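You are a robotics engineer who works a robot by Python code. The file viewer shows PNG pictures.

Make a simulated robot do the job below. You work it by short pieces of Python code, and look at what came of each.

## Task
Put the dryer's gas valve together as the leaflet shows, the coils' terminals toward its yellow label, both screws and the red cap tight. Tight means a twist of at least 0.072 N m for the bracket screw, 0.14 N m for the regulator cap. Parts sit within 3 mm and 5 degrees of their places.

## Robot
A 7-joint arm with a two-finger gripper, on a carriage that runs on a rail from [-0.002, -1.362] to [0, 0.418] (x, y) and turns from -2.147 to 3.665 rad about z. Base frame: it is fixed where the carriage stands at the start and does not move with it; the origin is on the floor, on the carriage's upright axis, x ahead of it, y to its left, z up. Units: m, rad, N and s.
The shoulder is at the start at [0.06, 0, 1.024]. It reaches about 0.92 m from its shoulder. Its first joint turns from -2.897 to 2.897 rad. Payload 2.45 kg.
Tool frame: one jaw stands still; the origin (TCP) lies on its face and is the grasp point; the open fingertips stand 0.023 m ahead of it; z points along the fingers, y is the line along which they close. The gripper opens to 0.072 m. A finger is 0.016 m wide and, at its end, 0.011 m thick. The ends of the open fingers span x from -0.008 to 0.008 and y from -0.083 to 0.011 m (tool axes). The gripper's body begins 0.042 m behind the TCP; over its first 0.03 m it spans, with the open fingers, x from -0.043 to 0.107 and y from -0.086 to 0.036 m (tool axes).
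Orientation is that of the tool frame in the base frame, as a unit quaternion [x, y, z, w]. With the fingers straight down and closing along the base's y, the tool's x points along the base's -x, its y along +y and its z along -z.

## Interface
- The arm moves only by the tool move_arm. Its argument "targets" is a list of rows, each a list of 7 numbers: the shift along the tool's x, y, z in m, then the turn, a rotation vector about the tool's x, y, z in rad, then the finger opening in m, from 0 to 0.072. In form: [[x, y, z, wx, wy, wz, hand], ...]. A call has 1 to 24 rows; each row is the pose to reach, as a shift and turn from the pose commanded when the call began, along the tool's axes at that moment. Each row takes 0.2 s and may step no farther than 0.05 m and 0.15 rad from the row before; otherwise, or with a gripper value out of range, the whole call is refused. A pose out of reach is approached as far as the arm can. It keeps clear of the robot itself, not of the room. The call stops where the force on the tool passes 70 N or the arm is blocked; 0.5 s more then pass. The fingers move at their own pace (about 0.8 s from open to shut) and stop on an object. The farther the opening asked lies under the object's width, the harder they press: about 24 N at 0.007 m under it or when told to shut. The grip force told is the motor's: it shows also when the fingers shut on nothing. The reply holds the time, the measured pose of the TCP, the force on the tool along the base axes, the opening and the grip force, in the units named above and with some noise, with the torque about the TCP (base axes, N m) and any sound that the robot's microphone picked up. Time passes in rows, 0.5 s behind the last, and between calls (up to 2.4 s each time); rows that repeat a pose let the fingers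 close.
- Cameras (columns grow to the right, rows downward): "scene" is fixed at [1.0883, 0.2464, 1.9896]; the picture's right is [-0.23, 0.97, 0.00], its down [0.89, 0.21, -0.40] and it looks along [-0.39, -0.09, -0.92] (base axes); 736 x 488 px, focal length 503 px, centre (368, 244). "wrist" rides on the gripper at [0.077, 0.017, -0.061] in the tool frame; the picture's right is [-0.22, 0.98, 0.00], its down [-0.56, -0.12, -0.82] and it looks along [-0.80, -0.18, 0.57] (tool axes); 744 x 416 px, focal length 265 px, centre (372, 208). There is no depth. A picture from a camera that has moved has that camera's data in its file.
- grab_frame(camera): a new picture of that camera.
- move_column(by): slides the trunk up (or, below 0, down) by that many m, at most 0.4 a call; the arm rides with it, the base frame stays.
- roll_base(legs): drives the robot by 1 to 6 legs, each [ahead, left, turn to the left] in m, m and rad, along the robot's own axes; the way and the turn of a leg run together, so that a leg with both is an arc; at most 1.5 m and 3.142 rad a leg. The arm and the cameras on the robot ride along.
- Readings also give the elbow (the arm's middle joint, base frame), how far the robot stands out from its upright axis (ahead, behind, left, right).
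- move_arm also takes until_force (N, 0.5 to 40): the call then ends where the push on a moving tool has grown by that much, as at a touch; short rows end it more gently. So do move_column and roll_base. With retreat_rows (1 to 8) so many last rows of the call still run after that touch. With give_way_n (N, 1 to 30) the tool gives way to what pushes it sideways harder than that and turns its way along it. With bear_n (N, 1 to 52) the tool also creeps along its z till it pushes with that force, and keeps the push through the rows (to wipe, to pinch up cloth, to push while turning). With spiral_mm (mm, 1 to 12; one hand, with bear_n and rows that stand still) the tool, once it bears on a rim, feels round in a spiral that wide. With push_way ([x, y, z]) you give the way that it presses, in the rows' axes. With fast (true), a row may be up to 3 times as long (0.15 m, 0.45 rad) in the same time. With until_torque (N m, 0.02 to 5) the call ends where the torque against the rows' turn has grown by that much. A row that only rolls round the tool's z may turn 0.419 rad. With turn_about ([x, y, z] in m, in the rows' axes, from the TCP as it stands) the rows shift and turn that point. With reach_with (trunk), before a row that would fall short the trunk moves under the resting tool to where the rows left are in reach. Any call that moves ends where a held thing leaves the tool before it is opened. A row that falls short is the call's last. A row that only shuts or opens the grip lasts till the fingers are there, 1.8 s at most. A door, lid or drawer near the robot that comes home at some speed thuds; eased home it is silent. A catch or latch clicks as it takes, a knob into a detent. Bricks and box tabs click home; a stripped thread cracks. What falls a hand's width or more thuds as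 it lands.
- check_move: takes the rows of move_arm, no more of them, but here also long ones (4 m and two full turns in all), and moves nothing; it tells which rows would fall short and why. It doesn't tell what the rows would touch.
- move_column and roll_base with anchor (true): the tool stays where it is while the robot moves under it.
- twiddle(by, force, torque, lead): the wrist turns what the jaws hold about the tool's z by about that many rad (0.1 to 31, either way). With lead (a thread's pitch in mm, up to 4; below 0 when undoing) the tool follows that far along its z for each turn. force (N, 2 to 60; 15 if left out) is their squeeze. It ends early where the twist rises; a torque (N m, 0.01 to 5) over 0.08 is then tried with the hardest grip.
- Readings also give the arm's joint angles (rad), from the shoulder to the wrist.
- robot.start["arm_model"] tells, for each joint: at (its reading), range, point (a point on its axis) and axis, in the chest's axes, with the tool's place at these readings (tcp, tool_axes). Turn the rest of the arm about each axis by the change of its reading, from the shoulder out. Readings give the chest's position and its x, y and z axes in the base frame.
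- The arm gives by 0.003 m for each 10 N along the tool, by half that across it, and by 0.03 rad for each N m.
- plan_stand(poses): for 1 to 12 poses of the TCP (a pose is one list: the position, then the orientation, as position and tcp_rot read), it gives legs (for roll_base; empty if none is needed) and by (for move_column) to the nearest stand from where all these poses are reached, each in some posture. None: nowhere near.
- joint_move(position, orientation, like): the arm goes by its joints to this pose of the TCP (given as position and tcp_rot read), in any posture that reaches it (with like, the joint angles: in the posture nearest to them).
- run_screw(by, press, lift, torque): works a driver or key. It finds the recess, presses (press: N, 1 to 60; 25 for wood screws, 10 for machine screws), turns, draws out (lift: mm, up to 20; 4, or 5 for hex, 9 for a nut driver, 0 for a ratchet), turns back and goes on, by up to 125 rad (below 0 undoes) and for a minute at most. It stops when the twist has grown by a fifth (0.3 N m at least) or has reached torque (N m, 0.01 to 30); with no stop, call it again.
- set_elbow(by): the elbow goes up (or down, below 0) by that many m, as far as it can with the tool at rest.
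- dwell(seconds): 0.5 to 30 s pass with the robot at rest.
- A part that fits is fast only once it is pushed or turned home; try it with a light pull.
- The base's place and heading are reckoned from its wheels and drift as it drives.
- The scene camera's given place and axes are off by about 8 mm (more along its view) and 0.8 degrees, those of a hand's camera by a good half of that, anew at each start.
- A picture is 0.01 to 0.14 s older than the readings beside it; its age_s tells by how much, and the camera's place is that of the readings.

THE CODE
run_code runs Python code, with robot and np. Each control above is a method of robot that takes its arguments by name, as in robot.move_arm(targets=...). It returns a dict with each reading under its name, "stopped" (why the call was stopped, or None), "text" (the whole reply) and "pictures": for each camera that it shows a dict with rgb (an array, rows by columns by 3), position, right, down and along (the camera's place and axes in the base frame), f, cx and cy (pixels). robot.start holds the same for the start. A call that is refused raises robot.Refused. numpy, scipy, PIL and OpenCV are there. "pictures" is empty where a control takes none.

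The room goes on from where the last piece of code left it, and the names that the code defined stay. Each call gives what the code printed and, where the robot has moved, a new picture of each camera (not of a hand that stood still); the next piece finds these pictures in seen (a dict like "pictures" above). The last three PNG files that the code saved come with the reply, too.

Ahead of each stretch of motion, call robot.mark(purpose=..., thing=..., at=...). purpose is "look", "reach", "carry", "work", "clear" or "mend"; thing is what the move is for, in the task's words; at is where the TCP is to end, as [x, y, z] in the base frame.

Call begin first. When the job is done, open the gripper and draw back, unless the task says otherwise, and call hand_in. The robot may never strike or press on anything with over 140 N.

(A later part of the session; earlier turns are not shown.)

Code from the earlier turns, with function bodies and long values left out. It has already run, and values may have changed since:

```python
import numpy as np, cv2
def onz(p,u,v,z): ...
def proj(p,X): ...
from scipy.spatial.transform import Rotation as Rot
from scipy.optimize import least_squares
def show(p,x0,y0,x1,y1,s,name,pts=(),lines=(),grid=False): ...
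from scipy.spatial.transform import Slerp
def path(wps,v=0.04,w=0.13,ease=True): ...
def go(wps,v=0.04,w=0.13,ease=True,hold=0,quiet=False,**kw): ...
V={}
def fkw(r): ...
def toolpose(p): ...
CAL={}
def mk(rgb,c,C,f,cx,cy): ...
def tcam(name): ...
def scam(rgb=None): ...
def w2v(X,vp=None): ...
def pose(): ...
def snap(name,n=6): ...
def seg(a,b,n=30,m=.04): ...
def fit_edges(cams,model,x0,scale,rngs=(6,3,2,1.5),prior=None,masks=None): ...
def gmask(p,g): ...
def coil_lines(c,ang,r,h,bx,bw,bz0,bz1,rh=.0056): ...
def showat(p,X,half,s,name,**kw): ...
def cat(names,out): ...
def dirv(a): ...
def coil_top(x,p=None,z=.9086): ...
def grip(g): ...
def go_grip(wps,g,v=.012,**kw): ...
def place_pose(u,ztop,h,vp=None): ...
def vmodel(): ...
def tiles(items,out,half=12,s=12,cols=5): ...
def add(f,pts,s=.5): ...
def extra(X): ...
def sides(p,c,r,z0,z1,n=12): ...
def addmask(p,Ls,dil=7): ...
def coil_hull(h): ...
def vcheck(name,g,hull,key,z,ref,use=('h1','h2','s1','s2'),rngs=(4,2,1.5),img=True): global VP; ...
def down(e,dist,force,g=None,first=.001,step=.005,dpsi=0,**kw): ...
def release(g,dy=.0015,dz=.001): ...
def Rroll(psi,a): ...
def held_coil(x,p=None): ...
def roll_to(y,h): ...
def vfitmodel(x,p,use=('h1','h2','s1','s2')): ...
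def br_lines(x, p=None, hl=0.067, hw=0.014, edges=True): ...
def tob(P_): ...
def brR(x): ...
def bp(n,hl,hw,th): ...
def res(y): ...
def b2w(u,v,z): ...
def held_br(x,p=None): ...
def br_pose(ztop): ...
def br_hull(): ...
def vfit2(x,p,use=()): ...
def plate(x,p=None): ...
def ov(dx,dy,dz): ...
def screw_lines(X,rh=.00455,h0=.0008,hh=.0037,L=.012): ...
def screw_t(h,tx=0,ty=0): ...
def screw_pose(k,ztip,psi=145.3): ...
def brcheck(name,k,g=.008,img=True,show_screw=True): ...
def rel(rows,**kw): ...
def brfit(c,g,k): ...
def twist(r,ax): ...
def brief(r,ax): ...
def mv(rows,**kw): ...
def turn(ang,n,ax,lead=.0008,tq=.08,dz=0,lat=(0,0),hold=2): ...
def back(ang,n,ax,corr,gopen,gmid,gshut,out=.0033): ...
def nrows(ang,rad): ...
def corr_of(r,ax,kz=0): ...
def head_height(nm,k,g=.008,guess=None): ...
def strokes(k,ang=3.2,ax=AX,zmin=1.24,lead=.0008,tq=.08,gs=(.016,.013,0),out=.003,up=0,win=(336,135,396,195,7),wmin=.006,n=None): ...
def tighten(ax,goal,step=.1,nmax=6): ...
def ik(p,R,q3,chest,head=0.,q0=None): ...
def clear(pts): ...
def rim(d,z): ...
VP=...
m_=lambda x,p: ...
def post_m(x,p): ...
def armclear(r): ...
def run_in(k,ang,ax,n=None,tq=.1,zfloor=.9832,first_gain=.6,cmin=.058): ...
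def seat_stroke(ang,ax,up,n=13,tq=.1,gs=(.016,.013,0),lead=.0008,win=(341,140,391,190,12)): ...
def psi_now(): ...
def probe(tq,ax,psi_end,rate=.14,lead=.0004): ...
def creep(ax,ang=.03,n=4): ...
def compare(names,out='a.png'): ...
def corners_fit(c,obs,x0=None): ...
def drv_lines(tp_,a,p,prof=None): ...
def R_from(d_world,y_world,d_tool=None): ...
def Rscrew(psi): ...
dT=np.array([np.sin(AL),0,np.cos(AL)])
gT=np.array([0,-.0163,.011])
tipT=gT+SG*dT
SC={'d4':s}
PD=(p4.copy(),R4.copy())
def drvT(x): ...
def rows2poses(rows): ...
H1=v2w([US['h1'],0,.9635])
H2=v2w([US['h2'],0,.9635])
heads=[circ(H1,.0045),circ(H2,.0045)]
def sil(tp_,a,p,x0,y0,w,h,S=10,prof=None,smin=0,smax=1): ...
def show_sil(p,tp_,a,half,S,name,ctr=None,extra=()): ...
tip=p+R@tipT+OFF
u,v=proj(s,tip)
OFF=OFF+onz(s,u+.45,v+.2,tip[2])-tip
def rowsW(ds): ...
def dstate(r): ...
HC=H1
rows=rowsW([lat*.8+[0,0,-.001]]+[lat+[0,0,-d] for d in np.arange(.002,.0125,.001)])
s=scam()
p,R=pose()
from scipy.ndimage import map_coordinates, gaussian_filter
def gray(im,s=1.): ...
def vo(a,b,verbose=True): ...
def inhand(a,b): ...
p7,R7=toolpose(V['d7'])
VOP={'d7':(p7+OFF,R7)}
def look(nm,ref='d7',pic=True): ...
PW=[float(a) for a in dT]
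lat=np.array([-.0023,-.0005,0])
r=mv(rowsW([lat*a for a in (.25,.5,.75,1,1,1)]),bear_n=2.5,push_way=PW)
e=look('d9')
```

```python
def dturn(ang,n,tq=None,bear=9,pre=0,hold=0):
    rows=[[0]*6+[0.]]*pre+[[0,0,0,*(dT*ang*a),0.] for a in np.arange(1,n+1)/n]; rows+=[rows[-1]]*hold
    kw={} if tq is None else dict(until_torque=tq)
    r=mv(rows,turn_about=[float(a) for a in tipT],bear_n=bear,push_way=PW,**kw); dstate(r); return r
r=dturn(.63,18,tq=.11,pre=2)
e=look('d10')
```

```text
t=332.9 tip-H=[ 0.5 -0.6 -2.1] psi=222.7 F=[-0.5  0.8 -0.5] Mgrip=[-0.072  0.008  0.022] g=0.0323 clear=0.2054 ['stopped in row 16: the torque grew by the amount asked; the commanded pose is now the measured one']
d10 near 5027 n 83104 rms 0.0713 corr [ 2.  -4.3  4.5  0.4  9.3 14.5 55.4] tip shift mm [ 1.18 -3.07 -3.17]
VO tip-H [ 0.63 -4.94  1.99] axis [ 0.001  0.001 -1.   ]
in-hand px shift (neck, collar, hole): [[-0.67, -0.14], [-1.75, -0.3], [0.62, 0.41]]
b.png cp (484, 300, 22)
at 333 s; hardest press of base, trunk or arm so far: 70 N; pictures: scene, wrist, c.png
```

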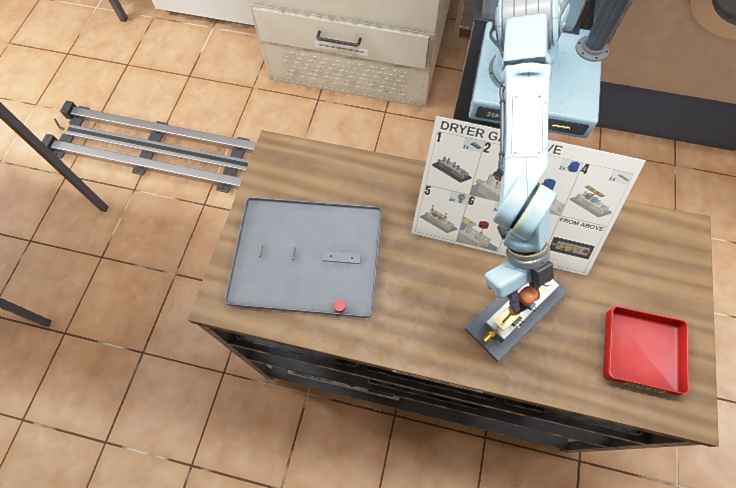

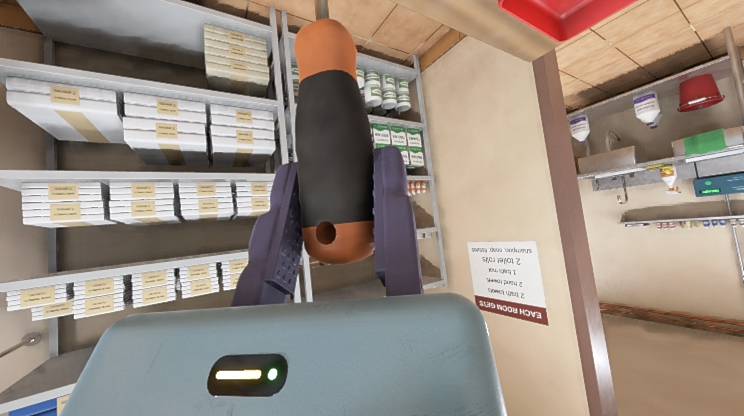

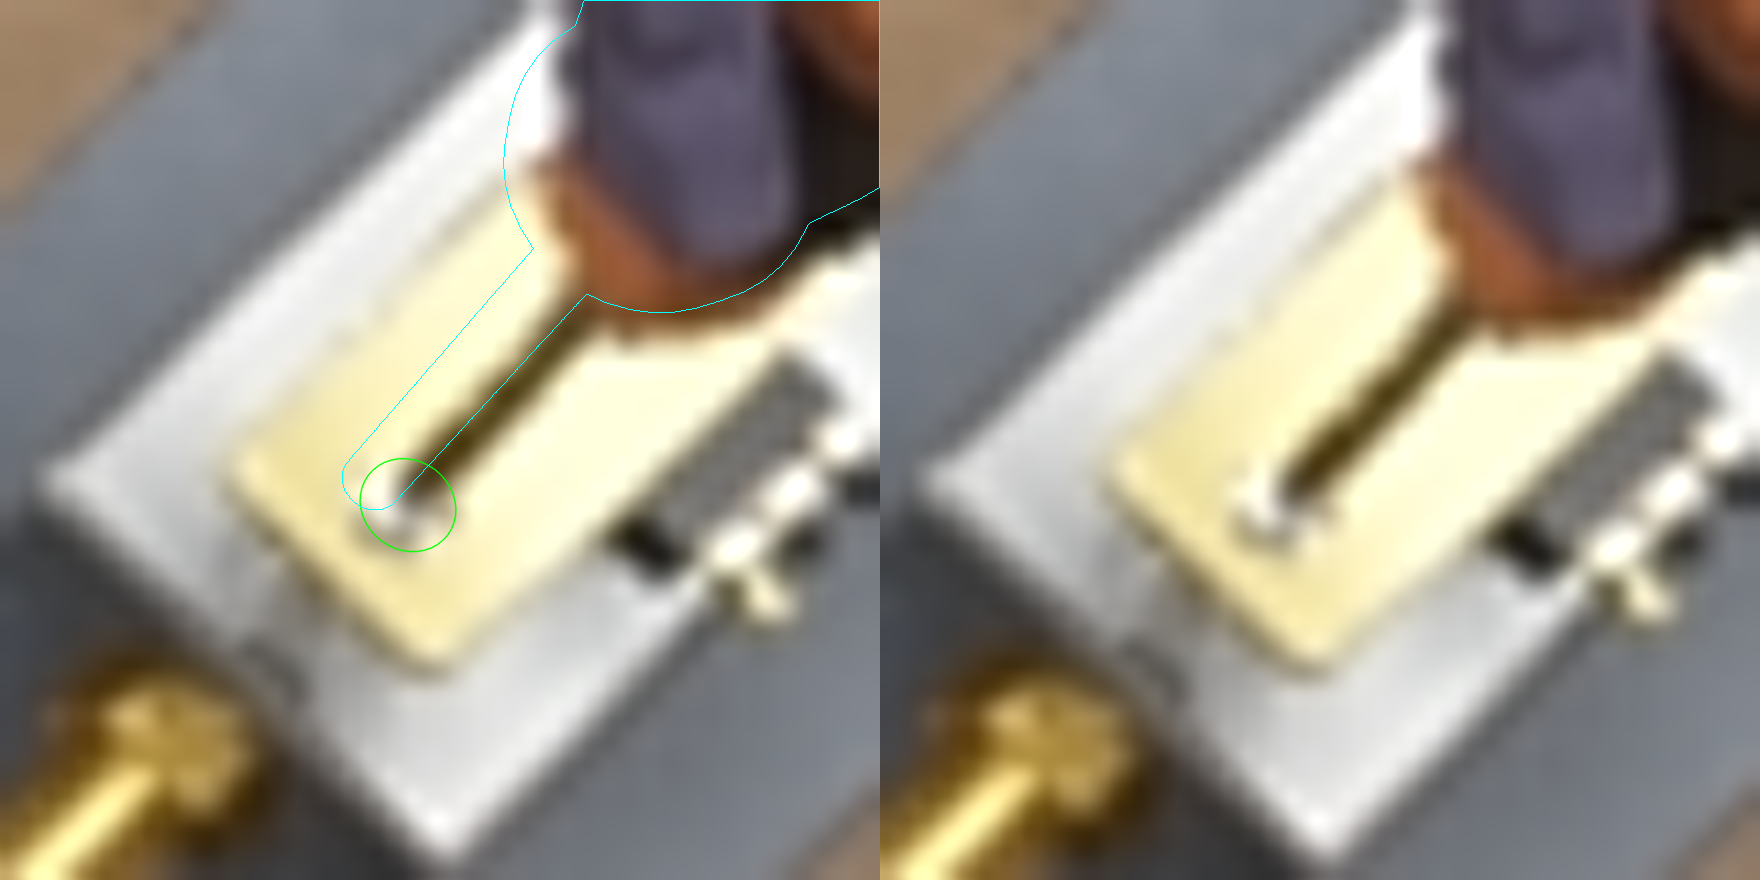

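```python
r=dturn(.12,6,tq=.22,pre=2,bear=10); print(r['moment'])
```

```text
t=335.7 tip-H=[ 0.8 -0.4 -2.5] psi=216.2 F=[-1.3  0.2  9. ] Mgrip=[0.027 0.096 0.2  ] g=0.0323 clear=0.2079 []
[-0.06, -0.02, 0.19]
at 336 s; hardest press of base, trunk or arm so far: 70 N; pictures: scene, wrist
```

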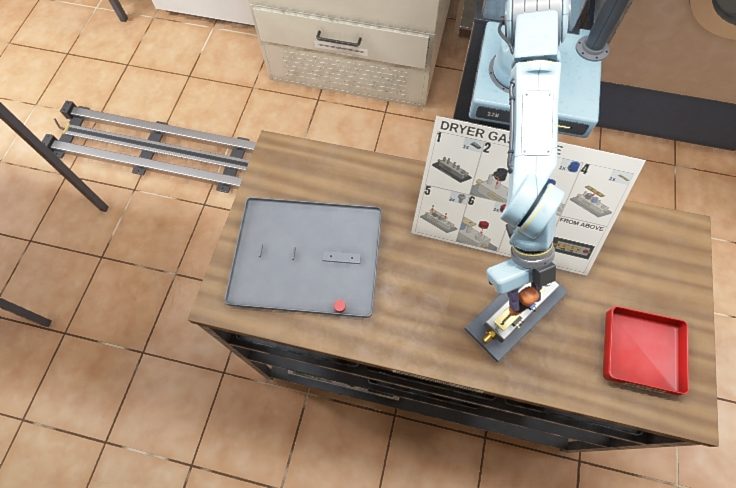

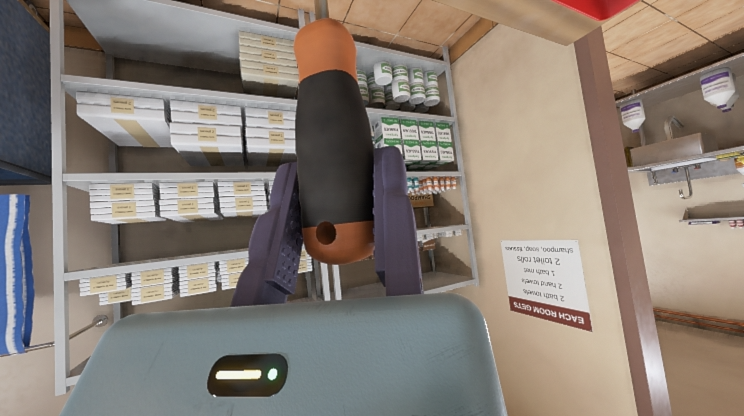

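```python
snap('d11'); SC['d11']=scam(); inhand('d9','d11')
p,R=pose(); print('tip-H',(p+R@tipT+OFF-H1)*1000)
Rs=Rscrew(243); tgt=H2-OFF-Rs@tipT+[0,0,.006]
robot.mark(purpose='carry',thing='screwdriver to the second bracket screw',at=[float(a) for a in tgt])
tip0=p+R@tipT; R1=Rot.from_euler('z',1,degrees=True).as_matrix()@R
wps=[(tip0+[0,0,.012]-R1@tipT,R1,0.,.006),(tip0*.5+.5*(H2-OFF)+[0,0,.024]-Rscrew(230)@tipT,Rscrew(230),0.),(tgt+[0,0,.007],Rs,0.),(tgt,Rs,0.,.005)]
r=go(wps,v=.022); HC=H2; dstate(r)
c=snap('e1'); s=scam(); SC['e1']=s; inhand('d9','e1')
p,R=pose(); print('tip',(p+R@tipT+OFF-H2)*1000, 'axis',R@dT)
print(show_sil(s,p+R@tipT+OFF,R@dT,20,22,'a.png',ctr=H2+[0,0,.02],extra=heads))
showat(s,H2+[0,0,.02],20,22,'b.png'); cat(['a.png','b.png'],'c.png')
VP2=fit_edges([s],plate,VP,[.001,.001,1]); print(VP)
```

```text
in-hand px shift (neck, collar, hole): [[-0.73, -0.23], [-0.66, -0.9], [0.78, 0.57]]
tip-H [ 0.64504167 -0.29112643 -2.33202248]
p=[0.6634 0.5155 1.1477] psi=242.2 z=[ 0.239  0.462 -0.854] | t: 338.0 | force: [-0.2, -0.5, -0.5] | moment: [-0.04, 0.01, 0.01] | grip_width: 0.0323 | grip_force: 24.1 | joint angles: [0.37, 0.67, 0.648, 1.477, -0.152, 0.915, -1.272] | elbow: [0.3238, 0.3368, 1.4076] | joints allow a turn about the tool's z of: [5.934, -2.269] | trunk travel left (down, up): [-0.59, 0.0] | robot x, y, heading: [0.0008, 0.41, 0.011] | hardest press of base, trunk or arm so far: 70 N | stops so far: 1
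t=338.0 tip-H=[1.2 0.2 1.6] psi=242.2 F=[-0.2 -0.5 -0.5] Mgrip=[-0.037 -0.     0.019] g=0.0323 clear=0.2145 []
in-hand px shift (neck, collar, hole): [[-0.16, -0.32], [-1.71, -0.46], [0.51, 0.44]]
tip [1.12352915 0.27390454 1.66922358] axis [-0.00151551  0.00608525 -0.99998034]
(np.int64(520), np.int64(265))
b.png cp (520, 265, 22)
fit [0.70934, 0.49091, 145.12524] n 235 inl 185 med 0.23 sd [0.00014, 0.00014, 0.11047]
[  0.7097   0.491  145.33  ]
at 338 s; hardest press of base, trunk or arm so far: 70 N; pictures: scene, wrist, c.png
```

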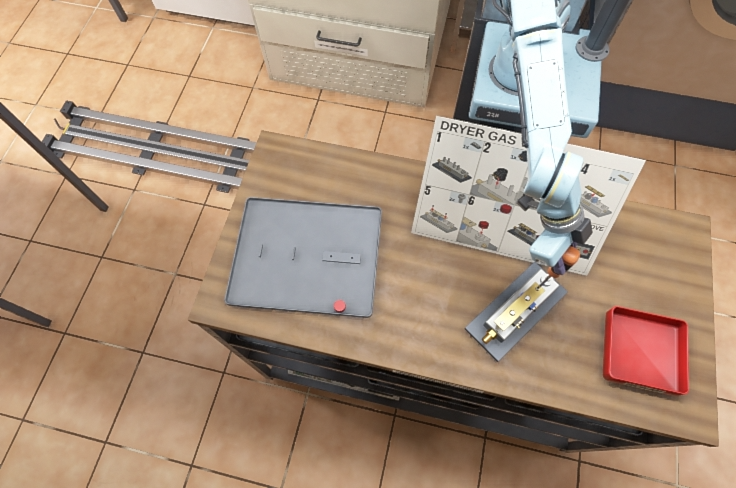

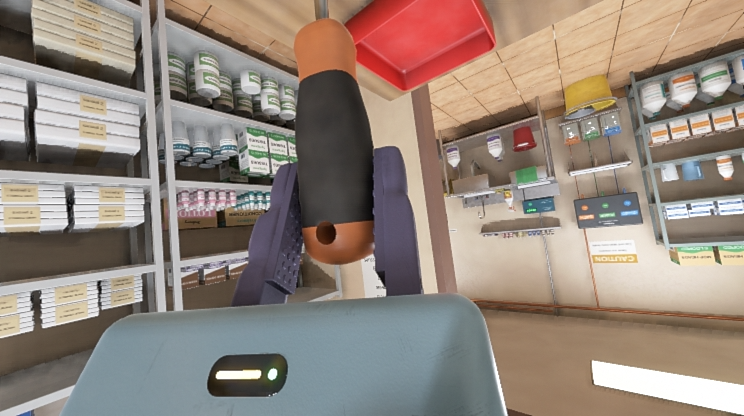

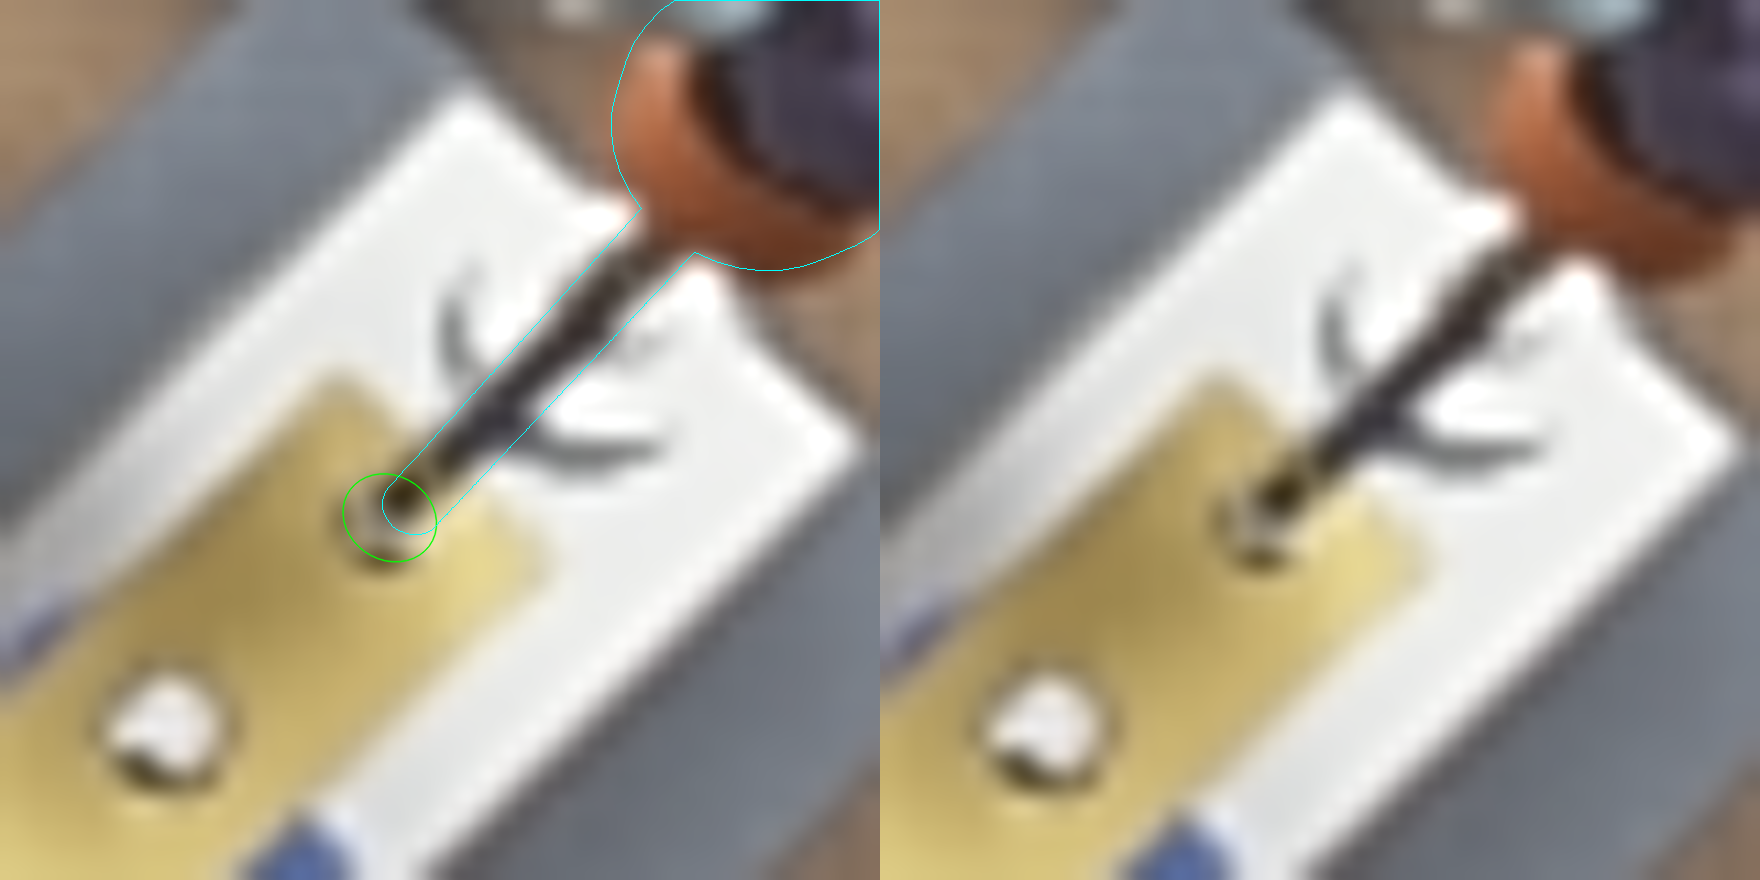

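```python
p,R=pose(); u,v=proj(s,p+R@tipT+OFF); OFF=OFF+onz(s,u-.4,v-.2,(p+R@tipT)[2])-(p+R@tipT+OFF); VOP['e1']=(p+OFF,R); print((p+R@tipT+OFF-H2)*1000)
robot.mark(purpose='work',thing='second bracket screw',at=[float(a) for a in p-[0,0,.004]])
lat=np.array([-.0005,.0002,-.0015])
r=mv(rowsW([lat*a for a in (.5,1,1,1)]),bear_n=2.5,push_way=PW); dstate(r)
e=look('e2','e1')
```

```text
[ 0.86556962 -0.60036736  1.66922358]
t=339.0 tip-H=[ 1.5 -0.1 -0.6] psi=242.2 F=[-0.5 -0.1  0.9] Mgrip=[0.013 0.041 0.022] g=0.0323 clear=0.2134 []
e2 near 7807 n 81825 rms 0.0216 corr [ 0.8 -0.4  1.9 -0.5  2.8  0.9 -3.1] tip shift mm [ 0.02  0.11 -0.76]
VO tip-H [ 0.88 -0.49  0.91] axis [-0.005  0.006 -1.   ]
in-hand px shift (neck, collar, hole): [[-0.03, -0.01], [-0.01, 0.07], [0.02, 0.01]]
b.png cp (520, 265, 22)
at 339 s; hardest press of base, trunk or arm so far: 70 N; pictures: scene, wrist, c.png
```

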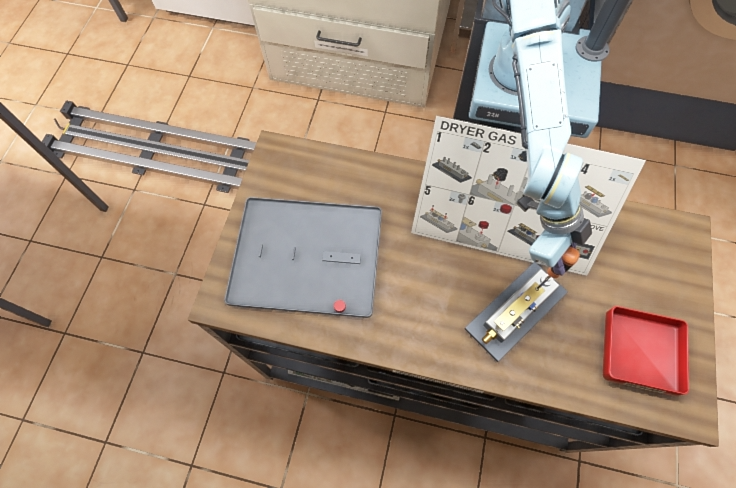

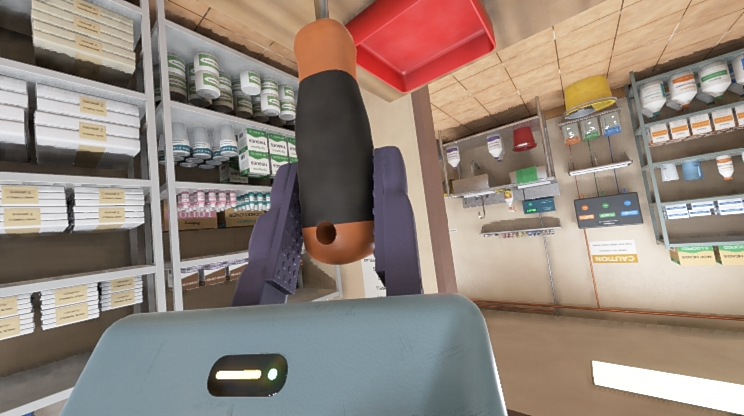

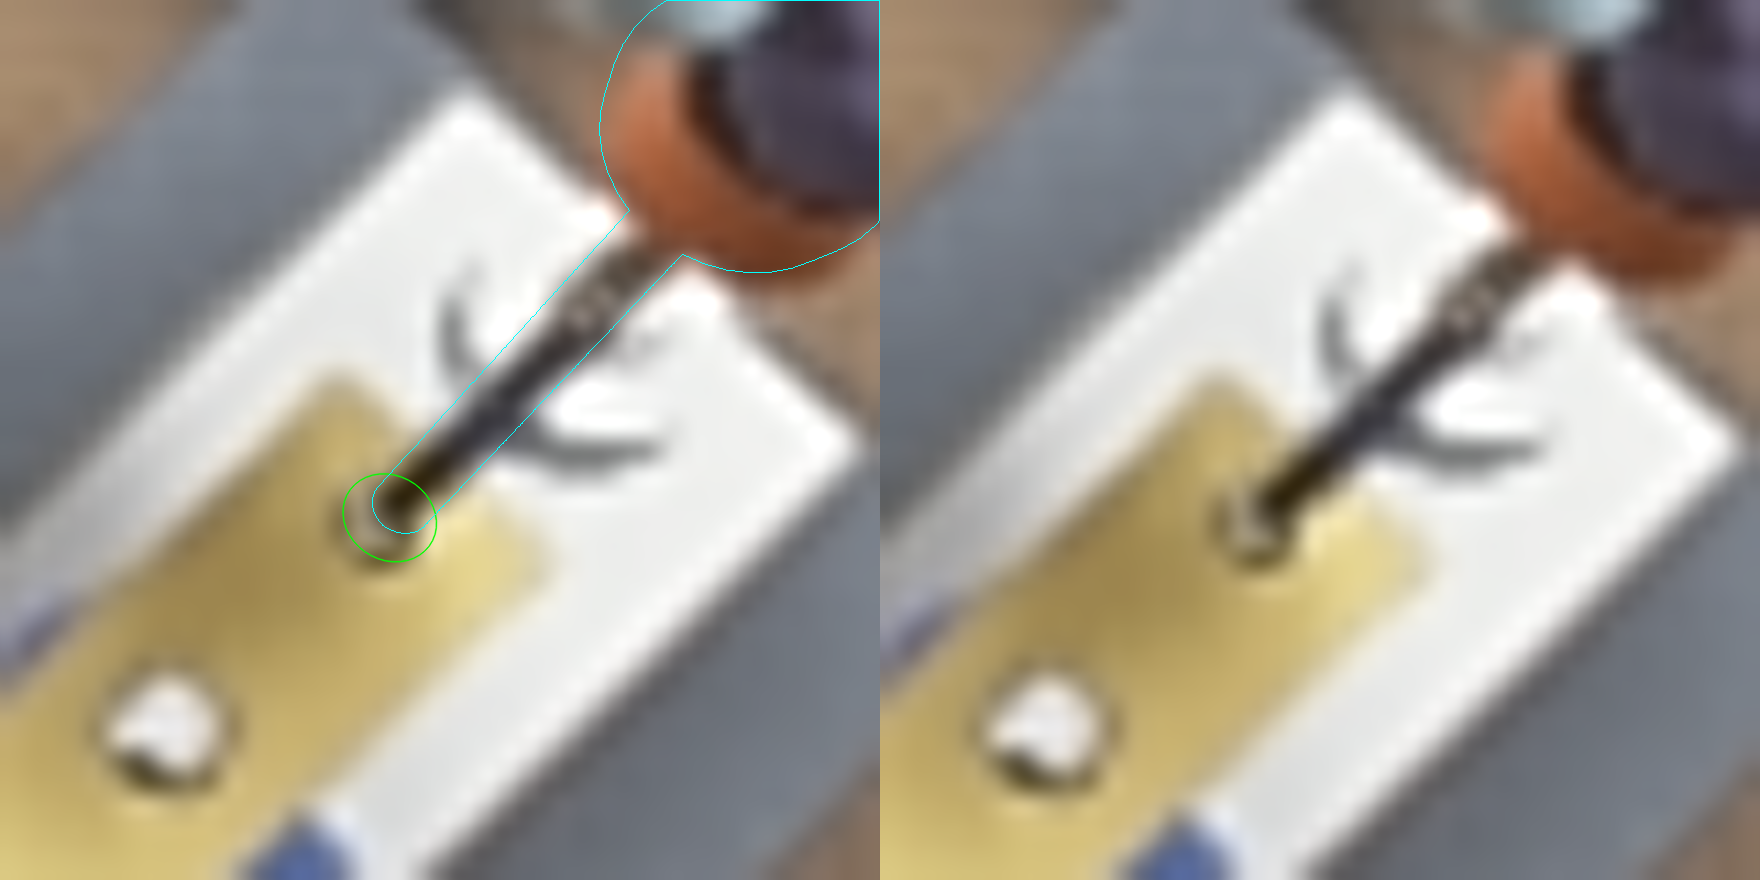

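```python
p,R=pose(); sh=R.T@np.array([-.0005,.0002,0])
n=22; ang=.85
rows=[[*sh,0,0,0,0.]]+[[*sh,*(dT*ang*a),0.] for a in np.arange(1,n+1)/n]
r=mv(rows,turn_about=[float(a) for a in tipT],bear_n=9,push_way=PW,until_torque=.11); dstate(r)
c=snap('e3'); s=scam(); SC['e3']=s; inhand('e1','e3')
p,R=pose(); print('tip',(p+R@tipT+OFF-H2)*1000, 'axis',R@dT)
print(show_sil(s,p+R@tipT+OFF,R@dT,20,22,'a.png',ctr=H2+[0,0,.02],extra=heads))
showat(s,H2+[0,0,.02],20,22,'b.png'); cat(['a.png','b.png'],'c.png')
```

```text
t=342.9 tip-H=[ 2.9 -1.2 -2.6] psi=212.9 F=[ 0.  -0.4  1. ] Mgrip=[-0.096 -0.016  0.015] g=0.0323 clear=0.2085 ['stopped in row 15: the torque grew by the amount asked; the commanded pose is now the measured one']
in-hand px shift (neck, collar, hole): [[-0.77, -0.22], [-1.55, -0.3], [0.57, 0.25]]
tip [ 2.50257586 -0.33506326 -2.4394493 ] axis [ 0.00430161  0.00391324 -0.99998309]
(np.int64(520), np.int64(265))
b.png cp (520, 265, 22)
at 343 s; hardest press of base, trunk or arm so far: 70 N; pictures: scene, wrist, c.png
```

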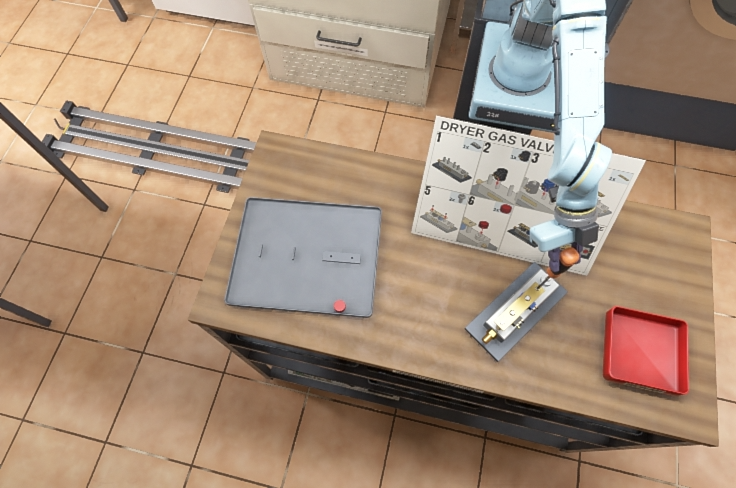

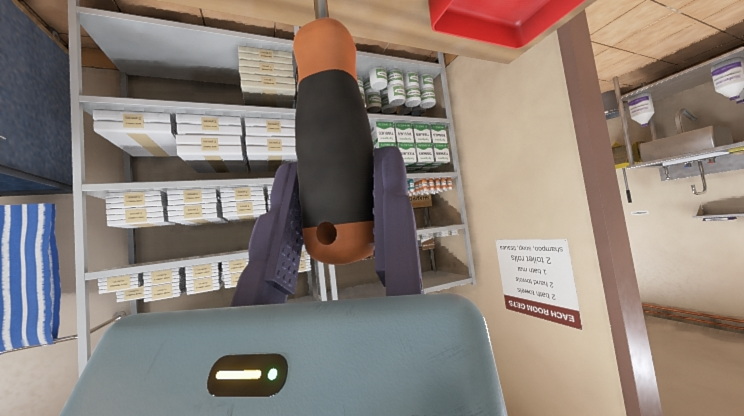

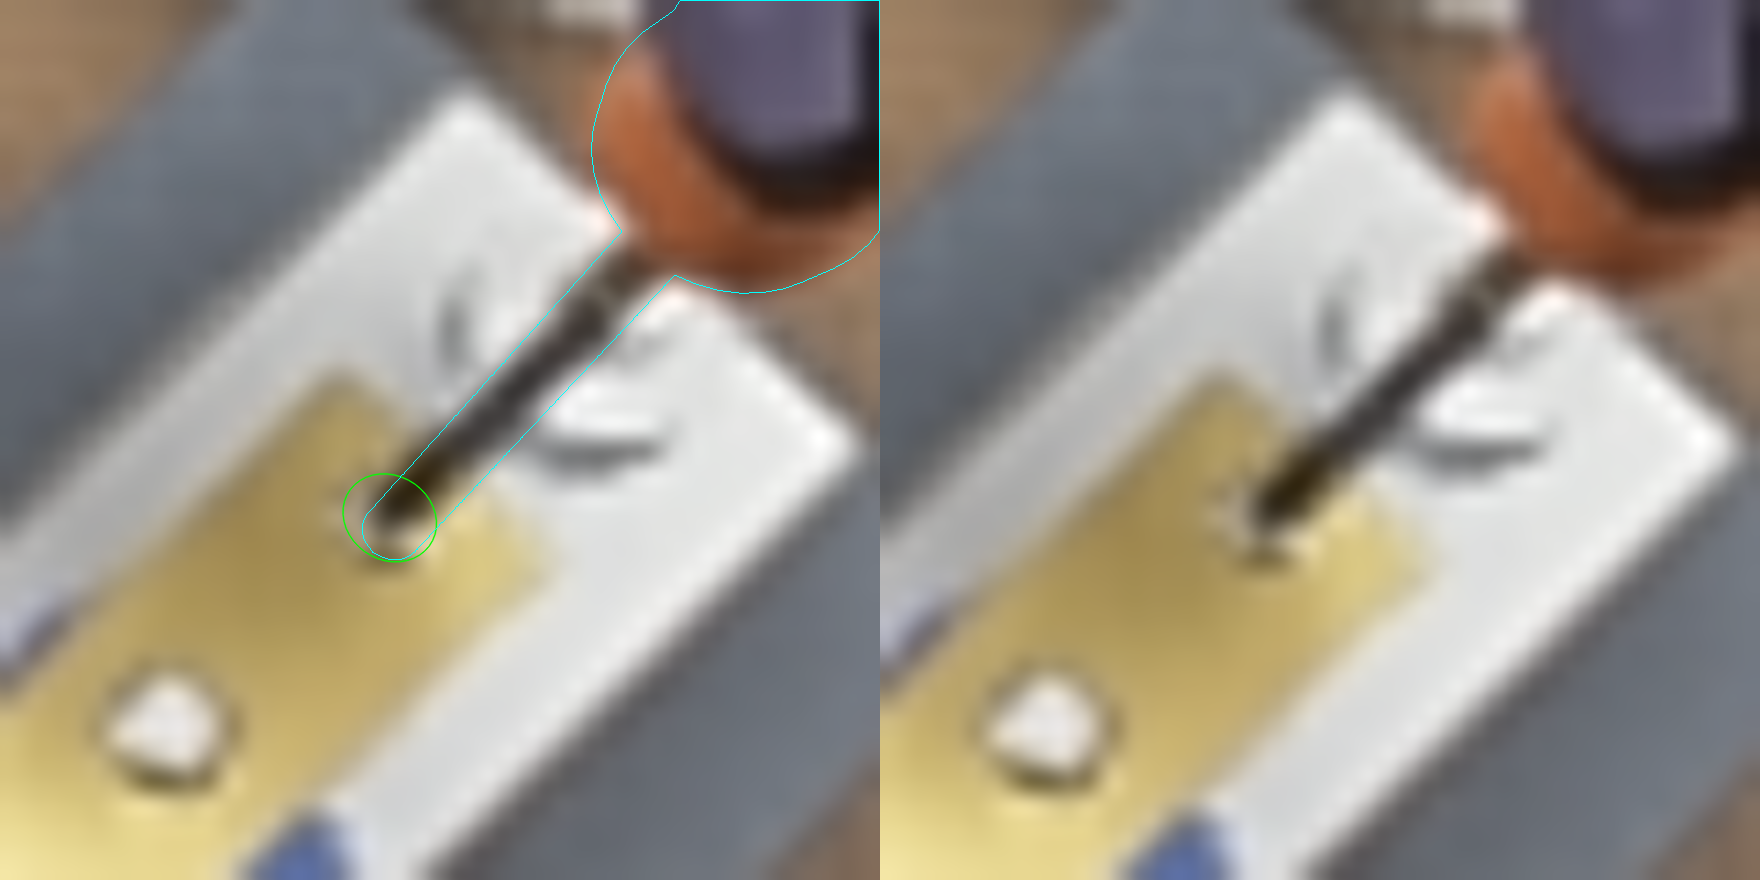

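```python
r=dturn(.11,6,tq=.24,pre=2,bear=10); print(r['moment'])
```

```text
t=345.0 tip-H=[ 2.4 -1.6 -2.9] psi=207.1 F=[-0.5  0.2  9.6] Mgrip=[0.013 0.066 0.093] g=0.0323 clear=0.204 []
[-0.1, -0.05, 0.09]
at 345 s; hardest press of base, trunk or arm so far: 70 N; pictures: scene, wrist
```

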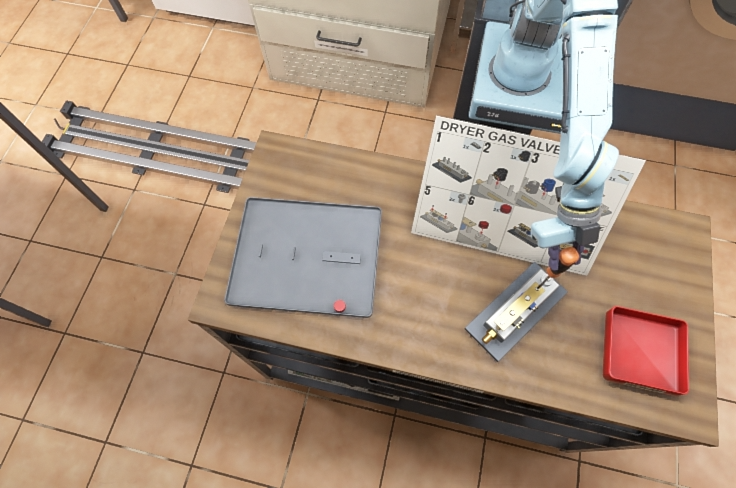

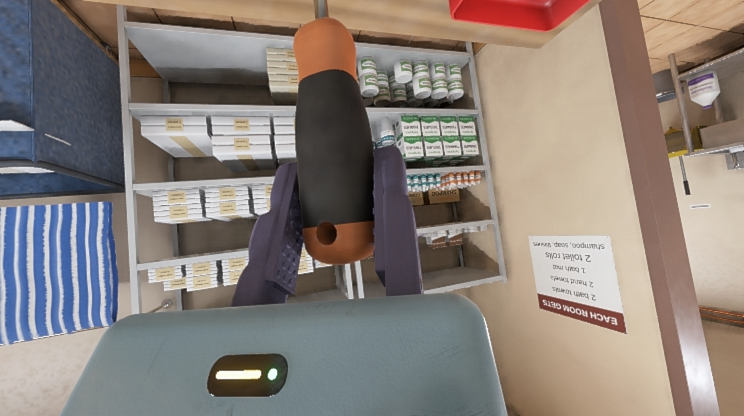

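```python
r=dturn(.09,5,tq=.17,pre=0,bear=10); print(r['moment'])
```

```text
t=346.4 tip-H=[ 2.4 -1.6 -3.1] psi=202.4 F=[0.1 0.8 7.4] Mgrip=[-0.011  0.046  0.139] g=0.0323 clear=0.2026 []
[-0.1, -0.04, 0.15]
at 346 s; hardest press of base, trunk or arm so far: 70 N; pictures: scene, wrist
```

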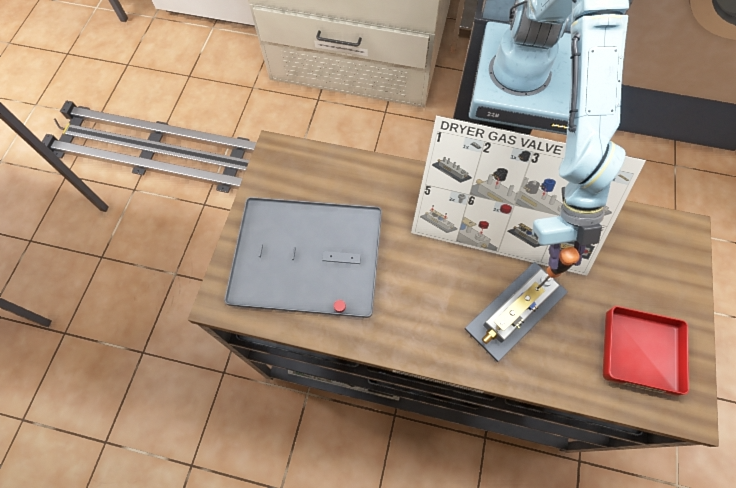

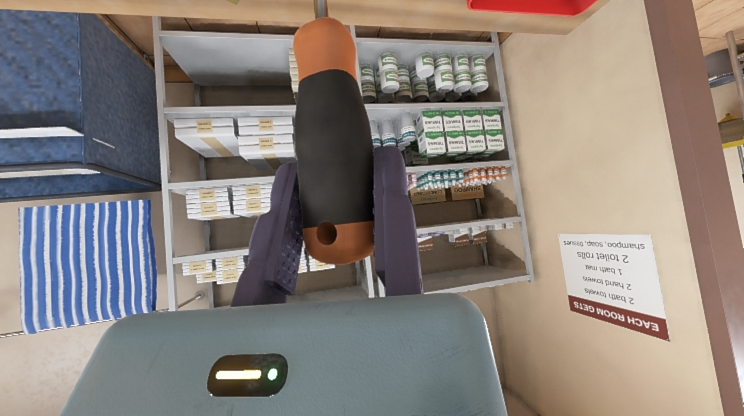

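```python
r=dturn(.07,4,tq=.14,pre=0,bear=10); print(r['moment'])
snap('e4'); inhand('d4','e4')
```

```text
t=347.7 tip-H=[ 3.4 -1.7 -3. ] psi=198.2 F=[-1.  -1.5  8.4] Mgrip=[-0.13   0.049  0.24 ] g=0.0323 clear=0.2035 []
[-0.26, -0.03, 0.21]
in-hand px shift (neck, collar, hole): [[0.27, -0.79], [0.17, 0.3], [2.0, 0.75]]
at 348 s; hardest press of base, trunk or arm so far: 70 N; pictures: scene, wrist
```

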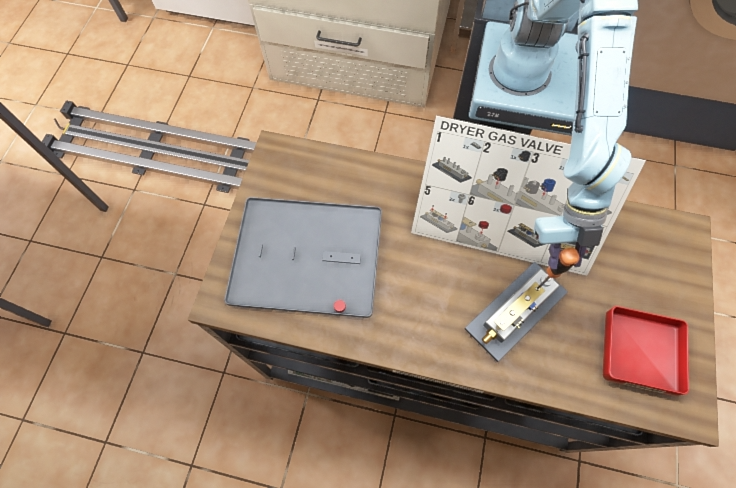

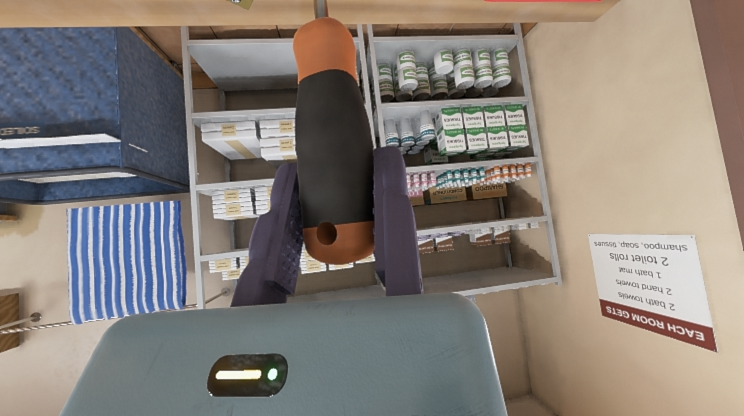

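```python
p,R=pose()
robot.mark(purpose='carry',thing='screwdriver back to the tray',at=[float(a) for a in PD[0]])
tip0=p+R@tipT; R1=Rot.from_euler('z',1,degrees=True).as_matrix()@R; R2=Rscrew(190)
r=go([(tip0+[0,0,.014]-R1@tipT,R1,0.,.006),(tip0+[0,-.05,.06]-R2@tipT,R2,0.)],v=.025); dstate(r)
ch=np.array([0,.10,1.1076])
for q3 in (0,.2):
    q,pts,err=ik(PD[0],PD[1],q3,ch,0.,np.array([.5,1.2,1.0,.28,1.7,.12])); print(q.round(2),err,clear(pts))
s=scam(); VP2=fit_edges([s],plate,VP,[.001,.001,1])
print(CAL['X']['cap'])
print(robot.start['arm_model'])
```

```text
p=[0.672  0.4758 1.1972] psi=189.7 z=[ 0.506  0.098 -0.857] | t: 349.5 | force: [0.4, -0.1, -0.8] | moment: [0.02, 0.02, 0.0] | grip_width: 0.0323 | grip_force: 24.0 | joint angles: [-0.038, 0.454, 0.056, 1.55, -0.133, 0.696, -0.291] | elbow: [0.273, 0.4284, 1.4561] | joints allow a turn about the tool's z of: [4.538, -3.316] | trunk travel left (down, up): [-0.59, 0.0] | robot x, y, heading: [0.0008, 0.41, 0.011] | hardest press of base, trunk or arm so far: 70 N | stops so far: 1
t=349.5 tip-H=[  0.7 -52.5  51.2] psi=189.7 F=[ 0.4 -0.1 -0.8] Mgrip=[ 0.009  0.017 -0.005] g=0.0323 clear=0.2456 []
[0.53 1.32 0.   0.89 0.05 2.   0.03] 1.3626159477082582e-09 0.29057021492372614
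[ 0.61  1.32  0.2   0.89 -0.08  1.92  0.14] 1.3300469461109508e-12 0.3045461713922218
fit [0.7093, 0.49081, 145.23876] n 233 inl 162 med 0.21 sd [0.00014, 0.00013, 0.09528]
[0.79275785 0.10046554 0.89713875]
{'at': [0.29182, 0.10437, -0.23579, 1.60937, -0.50126, 1.71863, -1.0554], 'range': [[-2.86234, 2.86234], [-1.46608, 2.05949], [-2.56563, 2.56563], [0.03491, 2.56563], [-2.86234, 2.86234], [-2.86234, 2.86234], [-3.00197, 3.00197]], 'point': [[0.06, 0.0, -0.1684], [0.06, 0.0, 0.0], [0.0722, -0.0036, 0.1211], [0.1334, -0.0314, 0.3998], [0.2271, -0.0851, 0.4232], [0.4155, -0.1954, 0.3924], [0.4155, -0.1954, 0.3224]], 'axis': [[0.0, 0.0, -1.0], [0.2877, 0.9577, 0.0], [0.0998, -0.03, 0.9946], [0.5022, 0.8644, -0.0244], [0.8545, -0.5003, -0.1396], [0.7535, 0.4267, -0.5002], [0.0, -0.0001, -1.0]], 'slides': [False, False, False, False, False, False, False], 'tcp': [0.4155, -0.1955, 0.2108], 'tool_axes': [[-1.0, 0.0, 0.0], [0.0, 1.0, -0.0001], [0.0, -0.0001, -1.0]]}
at 349 s; hardest press of base, trunk or arm so far: 70 N; pictures: scene, wrist
```

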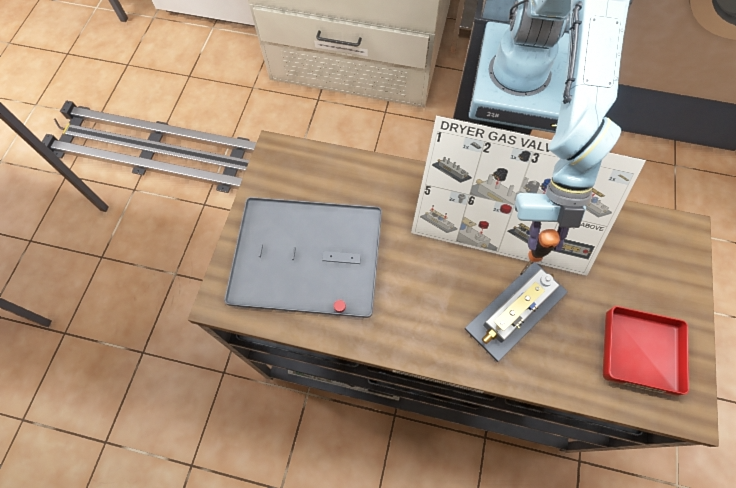

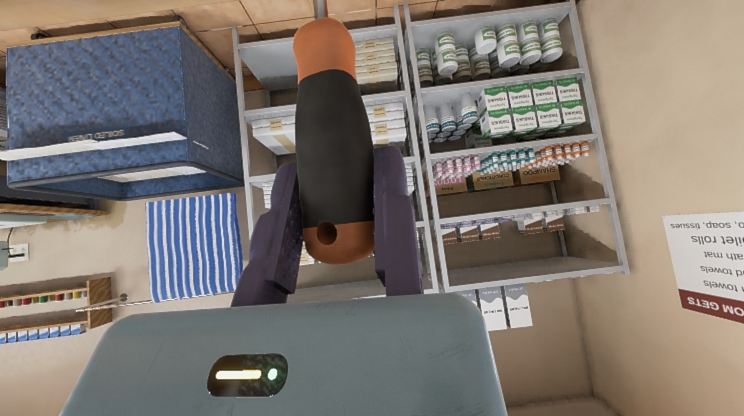

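```python
r=roll_to(.10,.003)
p,R=pose(); p4,R4=PD; sl=Slerp([0,1],Rot.from_matrix([R,R4]))
wps=[(p4+[.01,.04,.15],sl(.72).as_matrix(),0.),(p4+[0,0,.045],R4,0.),(p4+[0,0,.018],R4,0.,.015)]
rows=path(wps,.035,.14); print(len(rows))
for p_,R_ in rows2poses(rows): print(p_.round(3),(p_+R_@tipT).round(3),(p_+R_@CAL['mt']).round(3))
t_=robot.check_move(targets=[[float(a) for a in r_] for r_ in rows])['text']; print(t_)
tips=np.array([p_+R_@tipT for p_,R_ in rows2poses(rows)])
if 'every row' in t_ and tips[:,1].max()<.19 and tips[:,2].min()>.9:
    r=go(wps,.035,.14)
    c=snap('f1'); s=scam(); SC['f1']=s; inhand('d4','f1'); p,R=pose()
    print('rel',(p-p4)*1000,np.degrees(Rot.from_matrix(R4.T@R).as_rotvec()))
    show(s,150,130,400,300,5,'b.png',lines=drv_lines(p+R@tipT,R@dT,s))
```

```text
p=[0.6744 0.1524 1.1988] psi=188.6 z=[ 0.506  0.085 -0.858] | t: 352.0 | force: [0.6, 0.0, -0.5] | moment: [0.02, 0.0, -0.01] | grip_width: 0.0323 | grip_force: 23.8 | joint angles: [-0.047, 0.457, 0.049, 1.548, -0.136, 0.696, -0.279] | elbow: [0.2722, 0.1067, 1.4543] | trunk travel left (down, up): [-0.59, 0.0] | robot x, y, heading: [0.0022, 0.0974, -0.004] | hardest press of base, trunk or arm so far: 70 N | stops so far: 1
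18
[0.673 0.138 1.196] [0.671 0.131 1.013] [0.569 0.143 1.211]
[0.669 0.113 1.189] [0.652 0.118 1.007] [0.569 0.125 1.214]
[0.666 0.089 1.18 ] [0.634 0.108 1.001] [0.569 0.108 1.215]
[0.663 0.067 1.17 ] [0.617 0.101 0.996] [0.571 0.091 1.214]
[0.66  0.046 1.158] [0.603 0.095 0.991] [0.575 0.074 1.211]
[0.657 0.026 1.144] [0.591 0.091 0.986] [0.579 0.057 1.207]
[0.654 0.008 1.13 ] [0.581 0.088 0.983] [0.585 0.04  1.201]
[ 0.652 -0.01   1.114] [0.573 0.086 0.979] [0.591 0.024 1.193]
[ 0.649 -0.026  1.098] [0.567 0.085 0.976] [0.598 0.007 1.183]
[ 0.646 -0.04   1.081] [0.565 0.085 0.974] [ 0.606 -0.009  1.172]
[ 0.644 -0.053  1.063] [0.564 0.085 0.972] [ 0.614 -0.026  1.159]
[ 0.641 -0.066  1.043] [0.566 0.084 0.968] [ 0.622 -0.043  1.143]
[ 0.638 -0.078  1.017] [0.57  0.081 0.959] [ 0.629 -0.061  1.12 ]
[ 0.635 -0.089  0.989] [0.576 0.079 0.947] [ 0.637 -0.078  1.093]
[ 0.633 -0.096  0.964] [0.586 0.079 0.937] [ 0.645 -0.092  1.068]
[ 0.633 -0.098  0.945] [0.593 0.08  0.927] [ 0.65  -0.098  1.048]
[ 0.633 -0.098  0.93 ] [0.593 0.08  0.912] [ 0.65  -0.098  1.033]
[ 0.633 -0.098  0.925] [0.593 0.08  0.907] [ 0.65  -0.098  1.028]
every row is in reach
p=[ 0.6339 -0.0978  0.9215] psi=98.0 z=[-0.107  0.815 -0.569] | t: 356.0 | force: [0.6, 0.0, -0.5] | moment: [-0.05, -0.06, -0.05] | grip_width: 0.0323 | grip_force: 23.9 | joint angles: [0.506, 1.281, -0.03, 0.925, 0.07, 2.016, 0.01] | elbow: [0.4095, -0.1033, 1.1863] | joints allow a turn about the tool's z of: [3.665, -3.665] | trunk travel left (down, up): [-0.59, 0.0] | robot x, y, heading: [0.0022, 0.097, -0.004] | hardest press of base, trunk or arm so far: 70 N | stops so far: 1
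in-hand px shift (neck, collar, hole): [[-0.6, -0.52], [-1.68, -1.45], [1.89, 0.73]]
rel [ 0.88575841 -0.44698818 15.36059252] [-0.02417469  0.20825602 -0.28778002]
at 356 s; hardest press of base, trunk or arm so far: 70 N; pictures: scene, wrist, b.png
```

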